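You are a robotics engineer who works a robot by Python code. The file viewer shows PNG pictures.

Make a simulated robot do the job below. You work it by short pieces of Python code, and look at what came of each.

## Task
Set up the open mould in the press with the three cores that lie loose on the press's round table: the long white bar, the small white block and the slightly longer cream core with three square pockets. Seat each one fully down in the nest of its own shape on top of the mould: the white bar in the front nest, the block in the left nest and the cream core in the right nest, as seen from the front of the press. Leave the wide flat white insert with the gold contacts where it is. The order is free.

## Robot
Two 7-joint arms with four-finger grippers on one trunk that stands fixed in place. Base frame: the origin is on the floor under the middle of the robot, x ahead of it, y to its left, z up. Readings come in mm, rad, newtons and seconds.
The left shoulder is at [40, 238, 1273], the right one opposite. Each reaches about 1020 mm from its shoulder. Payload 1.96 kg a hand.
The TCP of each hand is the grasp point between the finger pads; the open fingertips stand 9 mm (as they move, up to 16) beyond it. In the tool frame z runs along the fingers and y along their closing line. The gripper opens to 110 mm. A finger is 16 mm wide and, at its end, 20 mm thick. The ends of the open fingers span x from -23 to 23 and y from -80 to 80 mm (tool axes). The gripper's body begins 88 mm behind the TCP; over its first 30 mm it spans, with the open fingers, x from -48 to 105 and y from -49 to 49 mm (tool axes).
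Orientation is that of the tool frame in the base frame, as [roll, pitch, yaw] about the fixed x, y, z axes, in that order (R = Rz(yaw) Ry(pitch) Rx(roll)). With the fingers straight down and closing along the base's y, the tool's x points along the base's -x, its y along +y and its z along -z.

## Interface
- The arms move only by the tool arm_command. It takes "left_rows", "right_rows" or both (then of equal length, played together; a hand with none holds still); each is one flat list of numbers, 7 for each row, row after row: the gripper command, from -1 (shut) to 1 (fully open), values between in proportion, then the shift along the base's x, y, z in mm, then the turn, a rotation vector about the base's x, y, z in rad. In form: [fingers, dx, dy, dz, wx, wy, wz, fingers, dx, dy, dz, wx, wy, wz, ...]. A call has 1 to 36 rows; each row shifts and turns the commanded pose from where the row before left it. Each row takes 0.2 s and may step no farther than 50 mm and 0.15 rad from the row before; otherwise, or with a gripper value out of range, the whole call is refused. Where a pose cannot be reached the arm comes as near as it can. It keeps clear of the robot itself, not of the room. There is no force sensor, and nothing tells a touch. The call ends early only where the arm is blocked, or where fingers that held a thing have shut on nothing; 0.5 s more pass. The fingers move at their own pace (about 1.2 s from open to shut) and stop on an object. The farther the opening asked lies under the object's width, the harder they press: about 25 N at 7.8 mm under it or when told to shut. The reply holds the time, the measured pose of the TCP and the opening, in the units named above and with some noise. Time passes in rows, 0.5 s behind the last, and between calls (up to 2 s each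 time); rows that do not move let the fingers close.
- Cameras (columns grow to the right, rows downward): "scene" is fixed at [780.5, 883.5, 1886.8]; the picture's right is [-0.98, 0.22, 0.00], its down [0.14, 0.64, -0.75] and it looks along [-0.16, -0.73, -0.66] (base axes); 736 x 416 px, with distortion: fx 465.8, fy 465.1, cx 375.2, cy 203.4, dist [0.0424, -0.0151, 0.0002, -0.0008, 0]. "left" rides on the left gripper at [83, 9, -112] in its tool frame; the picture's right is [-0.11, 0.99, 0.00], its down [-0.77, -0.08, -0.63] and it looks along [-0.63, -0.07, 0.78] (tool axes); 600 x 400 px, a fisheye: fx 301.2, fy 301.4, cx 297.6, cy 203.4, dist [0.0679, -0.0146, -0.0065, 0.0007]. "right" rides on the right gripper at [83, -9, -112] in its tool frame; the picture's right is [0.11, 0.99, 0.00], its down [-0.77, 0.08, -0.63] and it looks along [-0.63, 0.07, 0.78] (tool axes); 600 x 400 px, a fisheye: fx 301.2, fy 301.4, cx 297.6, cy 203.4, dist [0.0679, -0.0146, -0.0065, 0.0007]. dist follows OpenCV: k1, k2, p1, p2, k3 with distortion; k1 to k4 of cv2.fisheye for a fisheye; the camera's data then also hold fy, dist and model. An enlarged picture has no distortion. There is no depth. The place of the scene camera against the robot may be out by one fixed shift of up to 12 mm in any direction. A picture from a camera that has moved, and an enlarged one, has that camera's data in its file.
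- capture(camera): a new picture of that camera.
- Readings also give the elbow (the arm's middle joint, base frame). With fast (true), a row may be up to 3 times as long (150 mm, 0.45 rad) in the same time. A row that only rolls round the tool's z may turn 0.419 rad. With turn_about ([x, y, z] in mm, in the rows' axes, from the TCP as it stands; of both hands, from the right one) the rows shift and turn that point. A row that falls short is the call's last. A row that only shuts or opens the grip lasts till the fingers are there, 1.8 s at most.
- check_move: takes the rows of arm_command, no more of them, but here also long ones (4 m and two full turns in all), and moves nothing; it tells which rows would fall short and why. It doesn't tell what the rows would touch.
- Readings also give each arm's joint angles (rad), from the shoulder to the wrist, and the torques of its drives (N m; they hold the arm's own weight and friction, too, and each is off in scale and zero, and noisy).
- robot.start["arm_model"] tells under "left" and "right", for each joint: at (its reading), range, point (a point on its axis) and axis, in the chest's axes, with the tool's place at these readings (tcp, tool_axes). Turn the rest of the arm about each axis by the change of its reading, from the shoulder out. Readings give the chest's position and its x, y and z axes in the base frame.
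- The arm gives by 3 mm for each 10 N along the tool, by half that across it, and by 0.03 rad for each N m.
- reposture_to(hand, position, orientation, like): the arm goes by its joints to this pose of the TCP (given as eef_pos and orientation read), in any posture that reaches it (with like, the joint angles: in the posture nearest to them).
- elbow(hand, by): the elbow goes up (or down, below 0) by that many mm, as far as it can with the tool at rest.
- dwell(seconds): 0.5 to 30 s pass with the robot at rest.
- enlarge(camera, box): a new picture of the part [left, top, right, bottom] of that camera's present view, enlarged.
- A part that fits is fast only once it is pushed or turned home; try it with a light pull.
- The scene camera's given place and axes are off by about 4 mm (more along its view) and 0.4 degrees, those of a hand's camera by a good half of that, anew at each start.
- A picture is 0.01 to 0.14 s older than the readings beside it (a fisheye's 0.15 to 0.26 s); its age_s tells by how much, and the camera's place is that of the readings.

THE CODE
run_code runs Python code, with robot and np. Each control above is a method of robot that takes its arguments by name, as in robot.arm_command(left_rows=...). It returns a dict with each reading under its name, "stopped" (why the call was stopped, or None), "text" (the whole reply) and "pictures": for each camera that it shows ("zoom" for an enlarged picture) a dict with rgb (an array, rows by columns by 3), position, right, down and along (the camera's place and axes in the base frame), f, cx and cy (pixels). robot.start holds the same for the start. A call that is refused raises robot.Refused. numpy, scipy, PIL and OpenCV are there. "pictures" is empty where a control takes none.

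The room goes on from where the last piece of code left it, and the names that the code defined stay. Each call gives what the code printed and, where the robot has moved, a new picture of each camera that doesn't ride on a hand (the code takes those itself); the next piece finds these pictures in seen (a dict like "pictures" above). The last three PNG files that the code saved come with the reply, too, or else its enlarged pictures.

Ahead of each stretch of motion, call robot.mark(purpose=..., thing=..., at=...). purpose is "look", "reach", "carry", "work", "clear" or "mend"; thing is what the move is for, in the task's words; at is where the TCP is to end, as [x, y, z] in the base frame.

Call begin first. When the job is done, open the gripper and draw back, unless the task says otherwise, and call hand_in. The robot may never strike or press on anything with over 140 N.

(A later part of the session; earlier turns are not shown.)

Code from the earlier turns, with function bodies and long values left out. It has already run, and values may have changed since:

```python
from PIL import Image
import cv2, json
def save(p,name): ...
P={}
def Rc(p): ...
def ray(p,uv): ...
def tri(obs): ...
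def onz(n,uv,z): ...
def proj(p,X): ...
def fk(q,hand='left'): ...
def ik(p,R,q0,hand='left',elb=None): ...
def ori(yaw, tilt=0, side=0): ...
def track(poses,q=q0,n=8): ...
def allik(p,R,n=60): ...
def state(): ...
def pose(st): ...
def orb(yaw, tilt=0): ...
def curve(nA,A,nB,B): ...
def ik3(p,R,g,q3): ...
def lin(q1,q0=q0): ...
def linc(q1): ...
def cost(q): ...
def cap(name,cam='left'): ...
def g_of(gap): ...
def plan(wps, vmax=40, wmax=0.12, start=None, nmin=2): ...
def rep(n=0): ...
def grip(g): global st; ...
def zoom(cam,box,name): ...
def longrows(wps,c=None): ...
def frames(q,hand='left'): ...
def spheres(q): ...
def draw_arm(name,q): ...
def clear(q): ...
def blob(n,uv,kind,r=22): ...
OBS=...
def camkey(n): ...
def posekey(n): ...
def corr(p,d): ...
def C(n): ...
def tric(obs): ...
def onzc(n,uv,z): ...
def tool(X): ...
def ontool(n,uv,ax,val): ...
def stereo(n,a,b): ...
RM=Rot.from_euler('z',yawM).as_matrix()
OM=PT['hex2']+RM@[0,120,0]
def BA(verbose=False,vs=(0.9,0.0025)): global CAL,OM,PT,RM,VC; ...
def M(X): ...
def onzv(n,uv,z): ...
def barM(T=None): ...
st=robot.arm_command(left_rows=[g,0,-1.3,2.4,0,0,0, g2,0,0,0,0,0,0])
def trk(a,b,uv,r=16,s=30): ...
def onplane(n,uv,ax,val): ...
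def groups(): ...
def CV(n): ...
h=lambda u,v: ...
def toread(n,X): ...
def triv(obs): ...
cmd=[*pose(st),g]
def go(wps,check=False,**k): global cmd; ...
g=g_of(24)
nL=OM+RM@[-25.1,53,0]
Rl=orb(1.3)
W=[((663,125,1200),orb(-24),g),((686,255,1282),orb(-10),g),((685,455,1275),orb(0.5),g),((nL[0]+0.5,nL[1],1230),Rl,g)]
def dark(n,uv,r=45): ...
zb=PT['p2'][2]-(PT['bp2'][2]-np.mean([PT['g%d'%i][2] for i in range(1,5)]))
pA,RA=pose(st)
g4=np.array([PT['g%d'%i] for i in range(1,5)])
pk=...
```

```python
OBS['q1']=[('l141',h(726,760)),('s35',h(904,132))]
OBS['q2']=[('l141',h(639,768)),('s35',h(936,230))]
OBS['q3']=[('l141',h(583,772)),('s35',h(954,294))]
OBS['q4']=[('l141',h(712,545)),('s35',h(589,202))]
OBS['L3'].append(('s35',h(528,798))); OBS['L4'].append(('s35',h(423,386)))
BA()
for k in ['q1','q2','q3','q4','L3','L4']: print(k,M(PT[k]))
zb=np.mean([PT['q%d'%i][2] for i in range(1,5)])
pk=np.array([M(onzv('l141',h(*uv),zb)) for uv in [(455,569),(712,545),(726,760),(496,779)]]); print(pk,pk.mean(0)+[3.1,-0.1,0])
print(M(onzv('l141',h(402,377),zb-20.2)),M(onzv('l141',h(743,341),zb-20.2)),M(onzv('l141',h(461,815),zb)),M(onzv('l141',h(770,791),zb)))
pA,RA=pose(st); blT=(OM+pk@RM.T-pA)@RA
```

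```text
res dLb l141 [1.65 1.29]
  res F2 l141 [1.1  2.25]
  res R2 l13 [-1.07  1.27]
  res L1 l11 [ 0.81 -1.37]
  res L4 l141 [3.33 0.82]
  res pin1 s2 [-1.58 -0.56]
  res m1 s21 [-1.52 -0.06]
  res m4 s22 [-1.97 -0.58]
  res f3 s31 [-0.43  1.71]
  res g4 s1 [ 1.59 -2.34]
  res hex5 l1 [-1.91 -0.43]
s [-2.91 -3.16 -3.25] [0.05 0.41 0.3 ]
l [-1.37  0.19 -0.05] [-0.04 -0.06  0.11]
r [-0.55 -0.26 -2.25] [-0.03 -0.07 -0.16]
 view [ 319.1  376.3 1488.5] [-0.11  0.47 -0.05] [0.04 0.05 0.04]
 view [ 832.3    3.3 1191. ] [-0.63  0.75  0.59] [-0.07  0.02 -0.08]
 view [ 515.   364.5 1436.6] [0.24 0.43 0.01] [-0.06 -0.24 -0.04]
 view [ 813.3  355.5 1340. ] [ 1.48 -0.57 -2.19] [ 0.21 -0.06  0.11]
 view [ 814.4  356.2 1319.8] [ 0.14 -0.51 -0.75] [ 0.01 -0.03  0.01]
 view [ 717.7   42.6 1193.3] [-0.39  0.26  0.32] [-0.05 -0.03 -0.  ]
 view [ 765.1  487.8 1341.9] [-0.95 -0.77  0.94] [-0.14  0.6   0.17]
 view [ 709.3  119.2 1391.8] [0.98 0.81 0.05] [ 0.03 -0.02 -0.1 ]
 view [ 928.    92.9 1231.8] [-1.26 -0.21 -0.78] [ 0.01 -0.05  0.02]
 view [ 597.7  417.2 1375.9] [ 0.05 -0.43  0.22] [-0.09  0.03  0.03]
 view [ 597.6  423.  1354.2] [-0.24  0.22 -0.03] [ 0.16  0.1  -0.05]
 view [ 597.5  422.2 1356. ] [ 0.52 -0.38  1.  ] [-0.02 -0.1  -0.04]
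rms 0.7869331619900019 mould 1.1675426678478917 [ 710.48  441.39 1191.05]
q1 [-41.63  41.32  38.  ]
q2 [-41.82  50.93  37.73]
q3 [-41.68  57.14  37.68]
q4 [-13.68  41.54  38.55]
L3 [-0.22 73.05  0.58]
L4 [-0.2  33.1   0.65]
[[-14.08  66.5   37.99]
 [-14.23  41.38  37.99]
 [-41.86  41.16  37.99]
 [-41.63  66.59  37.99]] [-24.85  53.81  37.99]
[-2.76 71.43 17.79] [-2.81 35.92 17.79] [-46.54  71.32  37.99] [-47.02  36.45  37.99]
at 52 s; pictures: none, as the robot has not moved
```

```python
def show():
    global pk,blT,zb
    for k in ['q1','q2','q3','q4','L3','L4']: print(k,M(PT[k]))
    zb=np.mean([PT['q%d'%i][2] for i in range(1,5)])
    pk=np.array([M(onzv('l141',h(*uv),zb)) for uv in [(455,569),(712,545),(726,760),(496,779)]]); print(pk,pk.mean(0)+[3.1,-0.1,0],np.linalg.norm(pk-np.roll(pk,1,0),axis=1))
    print(M(onzv('l141',h(402,377),zb-20.2)),M(onzv('l141',h(743,341),zb-20.2)),M(onzv('l141',h(461,815),zb)),M(onzv('l141',h(770,791),zb)))
    blT=(OM+pk@RM.T-pA)@RA
BA(vs=(2.0,0.009)); show()
print('scene only, by height:')
for z in [36,37,38]: print(z,M(onzv('s35',h(904,132),OM[2]+z))+[17.1,12.85,0])
```

```text
res dLb l141 [1.53 0.94]
  res hex1 l142 [-2.16 -1.35]
  res F2 l141 [0.57 1.65]
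  res R2 l13 [-1.14  1.32]
  res L1 l11 [ 0.86 -1.36]
  res L4 l141 [3.68 0.46]
  res pin1 s2 [-1.54 -0.59]
  res m4 s22 [-1.8  -0.56]
  res f3 s31 [-0.4   1.46]
  res g4 s1 [ 1.5  -2.21]
  res hex5 l1 [-2.39 -0.46]
s [-2.67 -2.68 -1.62] [0.06 0.4  0.28]
l [-1.47  0.07  0.36] [-0.06 -0.03  0.05]
r [-0.59  0.04 -1.03] [-0.03 -0.03 -0.17]
 view [ 319.1  376.3 1488.5] [-0.44  0.57  0.3 ] [0.06 0.06 0.07]
 view [ 832.3    3.3 1191. ] [-1.15  0.38  0.68] [-0.26 -0.02 -0.21]
 view [ 515.   364.5 1436.6] [0.32 0.49 0.19] [-0.  -0.3 -0. ]
 view [ 813.3  355.5 1340. ] [ 1.6  -0.3  -2.12] [ 0.28 -0.09  0.12]
 view [ 814.4  356.2 1319.8] [ 0.47 -0.34 -0.76] [ 0.03 -0.14 -0.03]
 view [ 717.7   42.6 1193.3] [-0.74 -0.09  0.6 ] [-0.24 -0.06 -0.  ]
 view [ 765.1  487.8 1341.9] [-1.35 -1.33  1.43] [-0.33  0.83  0.26]
 view [ 709.3  119.2 1391.8] [0.74 1.14 0.18] [ 0.06 -0.07 -0.06]
 view [ 928.    92.9 1231.8] [-1.47  0.13 -1.32] [-0.07 -0.17  0.08]
 view [ 597.7  417.2 1375.9] [ 0.02 -0.66 -0.05] [-0.14  0.05  0.08]
 view [ 597.6  423.  1354.2] [-0.15  0.49  0.01] [ 0.28  0.08 -0.02]
 view [ 597.5  422.2 1356. ] [ 0.68 -0.45  1.02] [ 0.   -0.15 -0.01]
rms 0.7263338222265009 mould 1.2000787109498727 [ 710.28  441.49 1190.99]
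q1 [-41.51  41.08  37.89]
q2 [-41.71  50.66  37.6 ]
q3 [-41.56  56.84  37.54]
q4 [-13.57  41.36  38.52]
L3 [-0.23 72.71  0.6 ]
L4 [-0.21 32.85  0.65]
[[-13.9   66.23  37.89]
 [-14.05  41.27  37.89]
 [-41.64  40.99  37.89]
 [-41.38  66.29  37.89]] [-24.64  53.59  37.89] [27.48 24.96 27.58 25.3 ]
[-2.78 71.09 17.69] [-2.82 35.78 17.69] [-46.27  70.99  37.89] [-46.8   36.29  37.89]
scene only, by height:
36 [-24.71  52.87  36.  ]
37 [-24.53  53.47  37.  ]
38 [-24.34  54.07  38.  ]
at 52 s; pictures: none, as the robot has not moved
```

```python
Rl=orb(1.6); c0=cmd[0].copy()
go([(c0+[-0.3,-0.4,-14],Rl,g)],vmax=8)
print(barM(blT)[1]+[3.1,-0.1,0])
zoom('left',[220,80,380,240],'l150'); zoom('scene',[355,342,403,387],'s36')
```

```text
rows 2 stopped None t 52.9 pos [ 682.7  493.5 1215.3] err [-1.46 -0.04 -0.7 ] rot err deg [-0.03 -0.    0.  ] gap 32.7
  q [ 2.1   0.77 -2.15  1.07 -1.78  1.93 -0.41] tau [24.09 -7.89  8.93 -4.59  0.15 -0.14 -0.07] elbow [341.4, 529.3, 1425.6]
[-26.06  53.09  23.59]
at 53 s; pictures: scene, l150.png, s36.png
```

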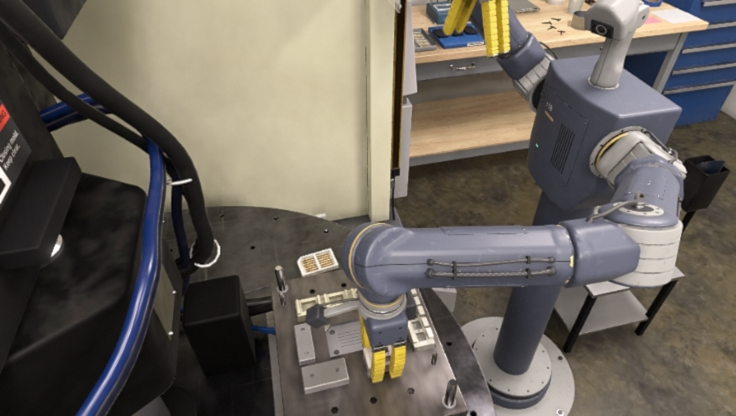

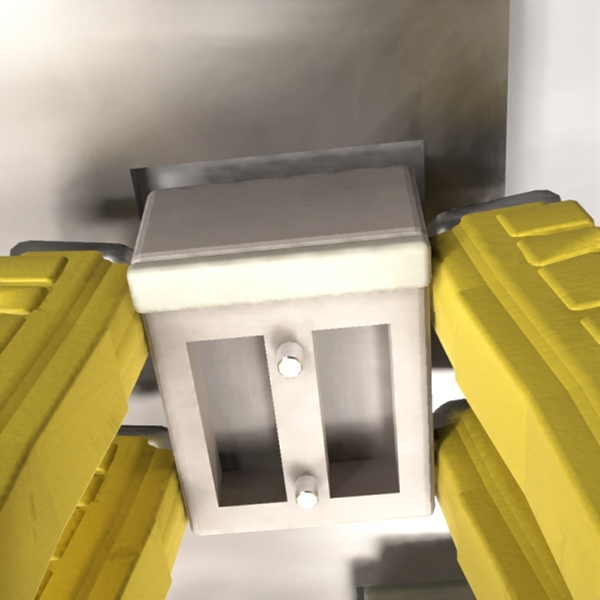

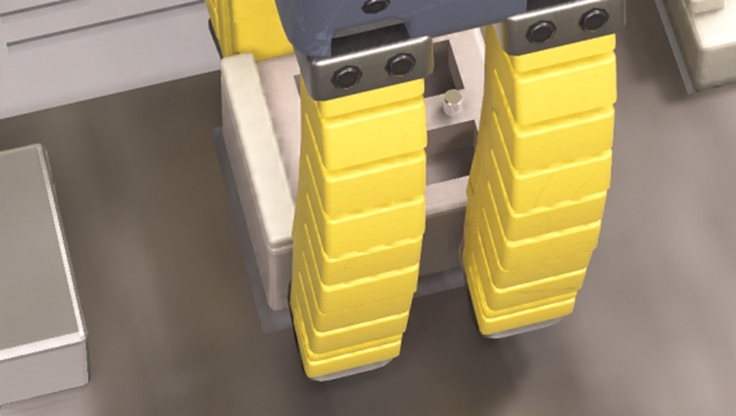

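```python
print(M(onzv('s36',(448,38),OM[2]+23.4))+[17.1,12.85,0])
c0=cmd[0].copy()
st=robot.arm_command(left_rows=[g,0.7,0,-2,0,0,0, g,0,0,-3,0,0,0, g,0,0,-1.8,0,0,0]); cmd[0]=c0+[0.7,0,-6.8]; rep(3)
print(barM(blT)[1]+[3.1,-0.1,0])
zoom('left',[220,80,380,240],'l160'); zoom('scene',[355,342,403,387],'s37')
```

```text
[-24.45  52.18  23.4 ]
rows 3 stopped None t 53.7 pos [ 682.3  493.7 1210.5] err [-2.56  0.16  1.3 ] rot err deg [-0.03 -0.12  0.12] gap 33.3
  q [ 2.09  0.78 -2.15  1.07 -1.78  1.92 -0.4 ] tau [21.29 -7.82  8.04 -3.25  0.25  0.17 -0.11] elbow [339.7, 532.2, 1421.2]
[-26.45  53.3   18.78]
at 54 s; pictures: scene, l160.png, s37.png
```

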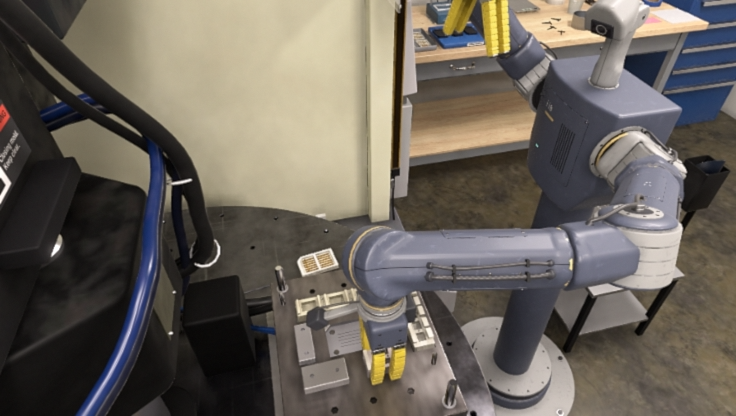

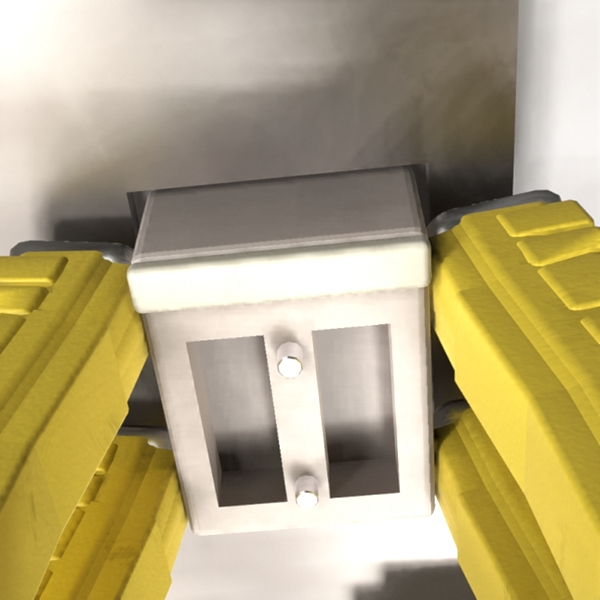

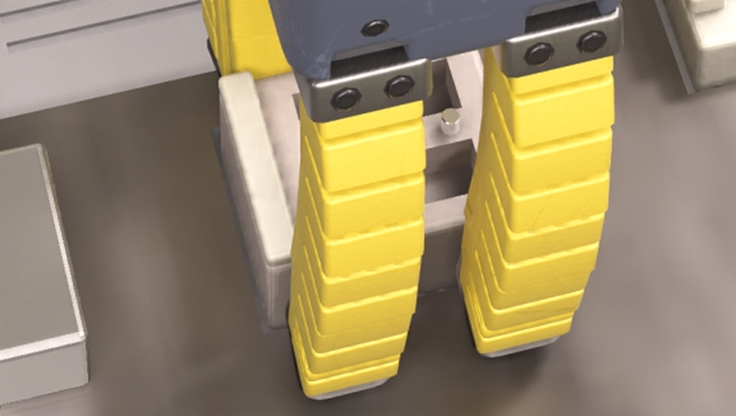

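```python
robot.mark(purpose='clear',thing='small white block',at=[480,470,1370])
g=g_of(50); grip(g)
zoom('left',[220,80,380,240],'l170'); zoom('scene',[355,342,403,387],'s38'); zoom('left',[170,40,450,320],'l171')
```

```text
rows 1 stopped None t 54.7 pos [ 683.6  493.5 1207.6] err [-1.26 -0.04 -1.6 ] rot err deg [-0.03 -0.12  0.12] gap 51.7
  q [ 2.09  0.78 -2.15  1.08 -1.78  1.91 -0.39] tau [23.85 -7.39  8.53 -4.44  0.08 -0.04 -0.06] elbow [341.9, 528.1, 1420.8]
at 55 s; pictures: scene, l170.png, s38.png, l171.png
```

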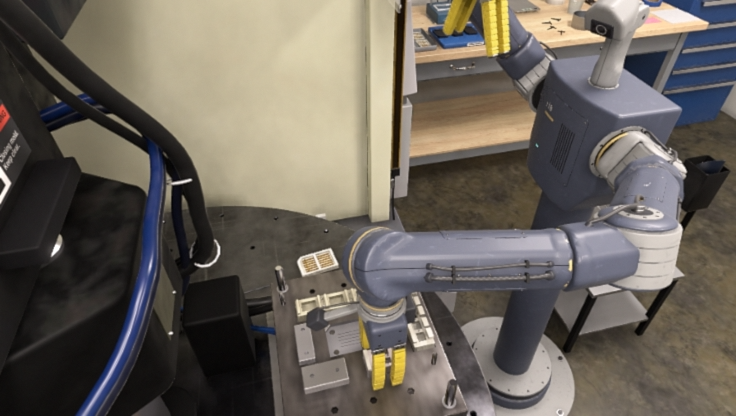

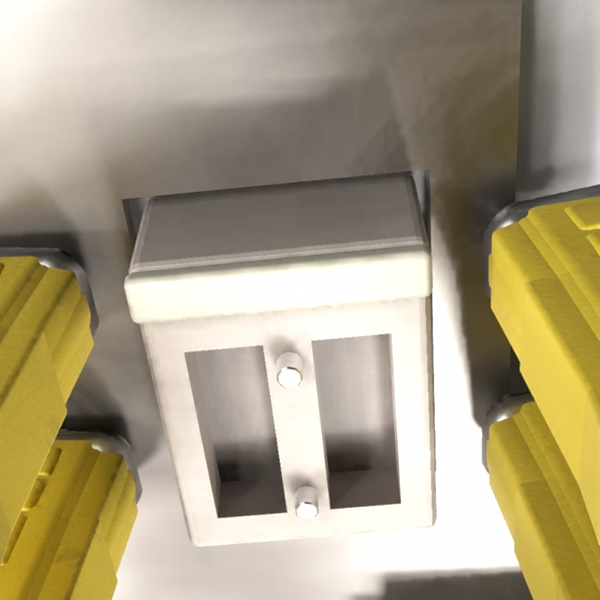

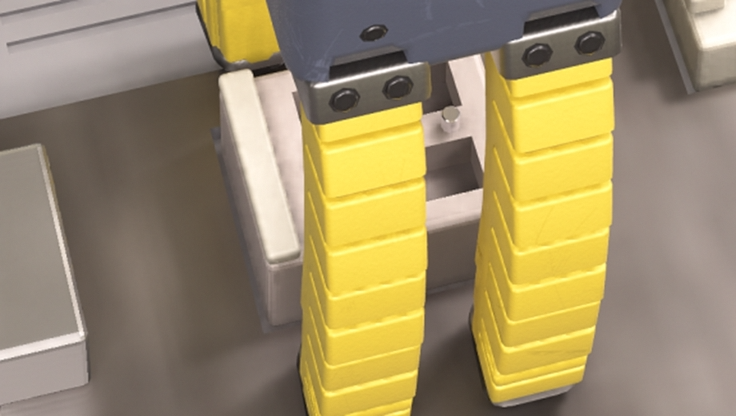

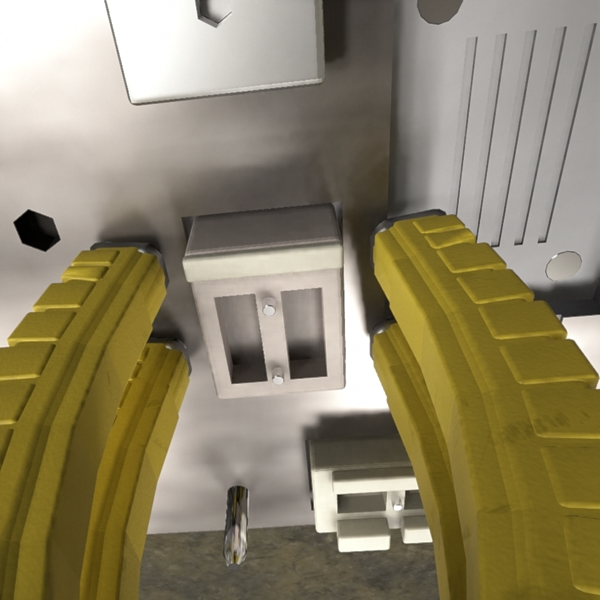

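```python
OBS['L3'].append(('l170',(121.5,199))); OBS['L4'].append(('l170',(430,170))); OBS['hex5'].append(('l171',(37.5,229.5))); OBS['F2'].append(('l171',(310,508.5)))
for k,uvl,uv0 in [('t1',(401.5,503),None),('t3',(287,513),(473,137)),('t4',(391.5,333),(294,92))]:
    if uv0 is None: continue
    OBS[k]=[('l170',uvl),('s38',uv0)]
OBS['t2']=[('l170',(331.5,509)),('s38',(462.5,104.5))]
OBS['t5']=[('l170',(217.5,518)),('s38',(484,189))]
BA(vs=(2.0,0.009))
for k in ['t2','t3','t4','t5','L3','L4']: print(k,M(PT[k]))
Image.fromarray(P['s38']['rgb'][30:260,260:540]).resize((1120,920),Image.LANCZOS).save('o.png')
```

```text
res dLb l141 [1.72 1.03]
  res hex1 l142 [-2.01 -1.39]
  res F2 l141 [0.77 1.47]
  res R2 l13 [-1.14  1.32]
  res L1 l11 [ 0.87 -1.36]
  res L4 l141 [3.86 0.68]
  res pin1 s2 [-1.55 -0.58]
  res m4 s22 [-1.8  -0.56]
  res f3 s31 [-0.41  1.48]
  res g4 s1 [ 1.51 -2.22]
  res hex5 l1 [-2.02 -0.41]
  res t4 s38 [-0.63  1.38]
  res t5 s38 [ 0.66 -1.66]
s [-2.7  -2.67 -1.44] [0.06 0.4  0.28]
l [-1.5   0.11  0.32] [-0.07 -0.01  0.07]
r [-0.58  0.02 -1.  ] [-0.03 -0.03 -0.17]
 view [ 319.1  376.3 1488.5] [-0.43  0.52  0.37] [0.07 0.03 0.06]
 view [ 832.3    3.3 1191. ] [-1.17  0.39  0.81] [-0.26 -0.03 -0.21]
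 view [ 515.   364.5 1436.6] [0.36 0.45 0.27] [-0.   -0.32 -0.02]
 view [ 813.3  355.5 1340. ] [ 1.68 -0.34 -2.  ] [ 0.28 -0.12  0.11]
 view [ 814.4  356.2 1319.8] [ 0.5  -0.37 -0.63] [ 0.03 -0.15 -0.03]
 view [ 717.7   42.6 1193.3] [-0.71 -0.09  0.7 ] [-0.24 -0.07 -0.  ]
 view [ 765.1  487.8 1341.9] [-1.15 -1.31  1.35] [-0.32  0.75  0.24]
 view [ 765.8  486.6 1319.3] [-0.52  0.26 -0.9 ] [-0.05  0.38  0.19]
 view [ 709.3  119.2 1391.8] [0.77 1.16 0.26] [ 0.06 -0.09 -0.08]
 view [ 928.    92.9 1231.8] [-1.43  0.2  -1.22] [-0.07 -0.19  0.06]
 view [ 597.7  417.2 1375.9] [ 0.05 -0.71 -0.  ] [-0.14  0.04  0.07]
 view [ 597.6  423.  1354.2] [-0.11  0.43  0.07] [ 0.28  0.06 -0.03]
 view [ 597.5  422.2 1356. ] [ 0.72 -0.5   1.09] [ 0.01 -0.16 -0.02]
rms 0.7311998607023307 mould 1.1969241504563106 [ 710.22  441.46 1190.96]
t2 [-41.55  49.01  17.55]
t3 [-41.69  55.34  17.45]
t4 [-13.76  39.46  17.24]
t5 [-40.97  65.22  17.95]
L3 [-0.22 72.68  0.59]
L4 [-0.23 32.8   0.67]
at 55 s; pictures: o.png
```

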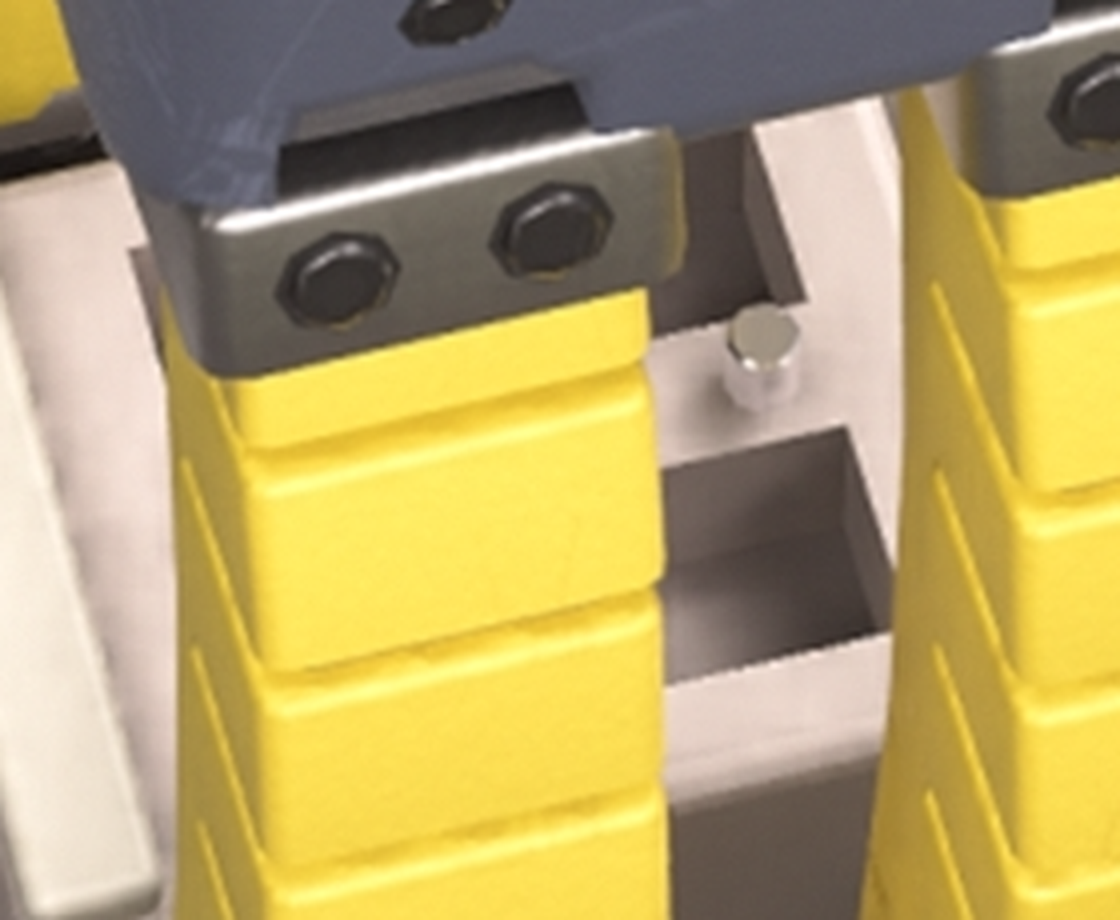

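```python
W=[(cmd[0]+[-2,0,62],Rl,g),((610,478,1335),Rl,g_of(85)),((450,440,1365),Rl,1.0)]
go(W,check=True)
robot.mark(purpose='clear',thing='small white block',at=[450,440,1365])
go(W)
zoom('scene',[270,235,470,400],'s40'); zoom('scene',[350,315,450,385],'s41'); zoom('scene',[285,270,395,330],'s42')
```

```text
11 every row is in reach
rows 11 stopped None t 57.3 pos [ 447.9  439.2 1363.7] err [-2.1 -0.8 -1.3] rot err deg [-0.04  0.11 -0.11] gap 108.3
  q [ 2.65  1.05 -2.16  1.77 -1.91  2.37 -0.22] tau [ 12.94 -15.04   8.74  -5.77   0.12   0.06  -0.13] elbow [169.9, 612.7, 1478.7]
at 57 s; pictures: scene, s40.png, s41.png, s42.png
```

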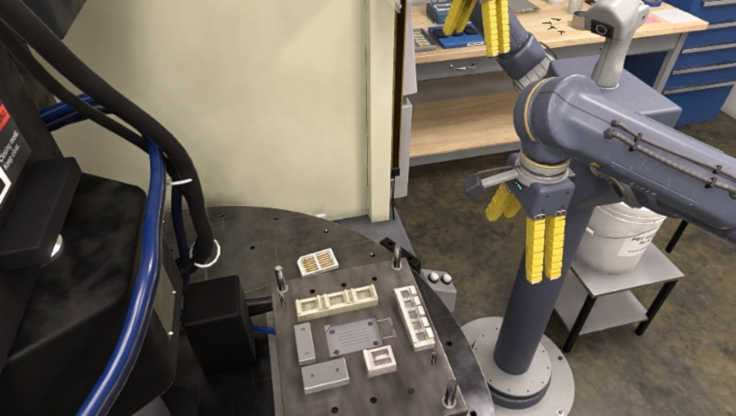

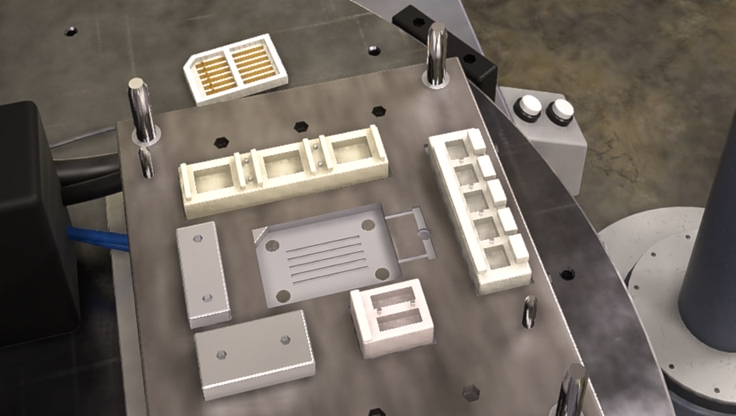

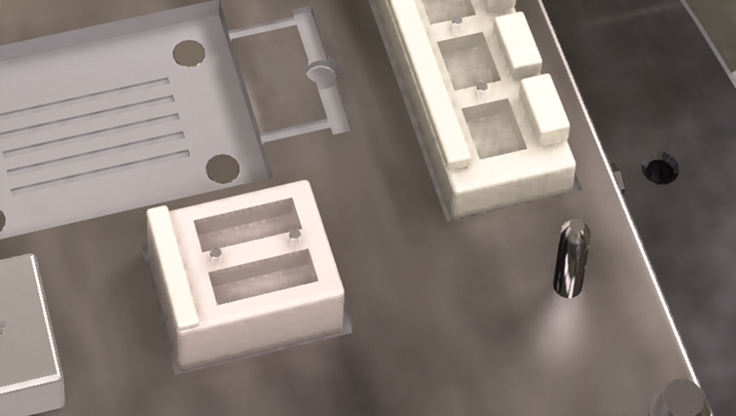

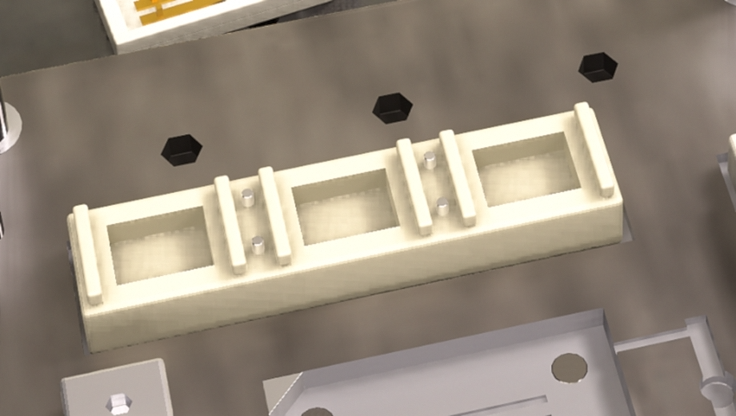

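```python
zoom('scene',[270,212,385,282],'s43')
for uv in [(385,217),(210,267),(430,314)]:
    u,sc=trk('s1','s43',uv); print('insert shift px',np.array(u)-uv,round(float(sc),2))
for a,b in [((141,215),(400,226)),((261,205),(385,169)),((40,454),(581,188)),((132,446),(563,132))]:
    x,e=triv([('l142',a),('s42',b)]); print('cream',M(x),e)
```

```text
insert shift px [-0.01  0.01] 1.0
insert shift px [0.03 0.02] 1.0
insert shift px [0.03 0.14] 1.0
cream [  7.38 -69.02  13.39] [0.53 0.53]
cream [  7.81 -86.84  16.05] [0.32 0.32]
cream [-42.08 -68.21  15.44] [0.11 0.11]
cream [-41.81 -87.27  16.05] [0.19 0.19]
at 57 s; pictures: s43.png
```

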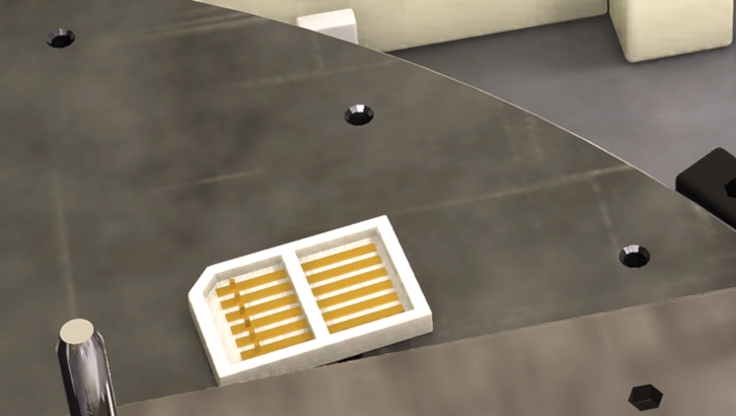

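Request:
hand_in()

```text
Handed in.
```

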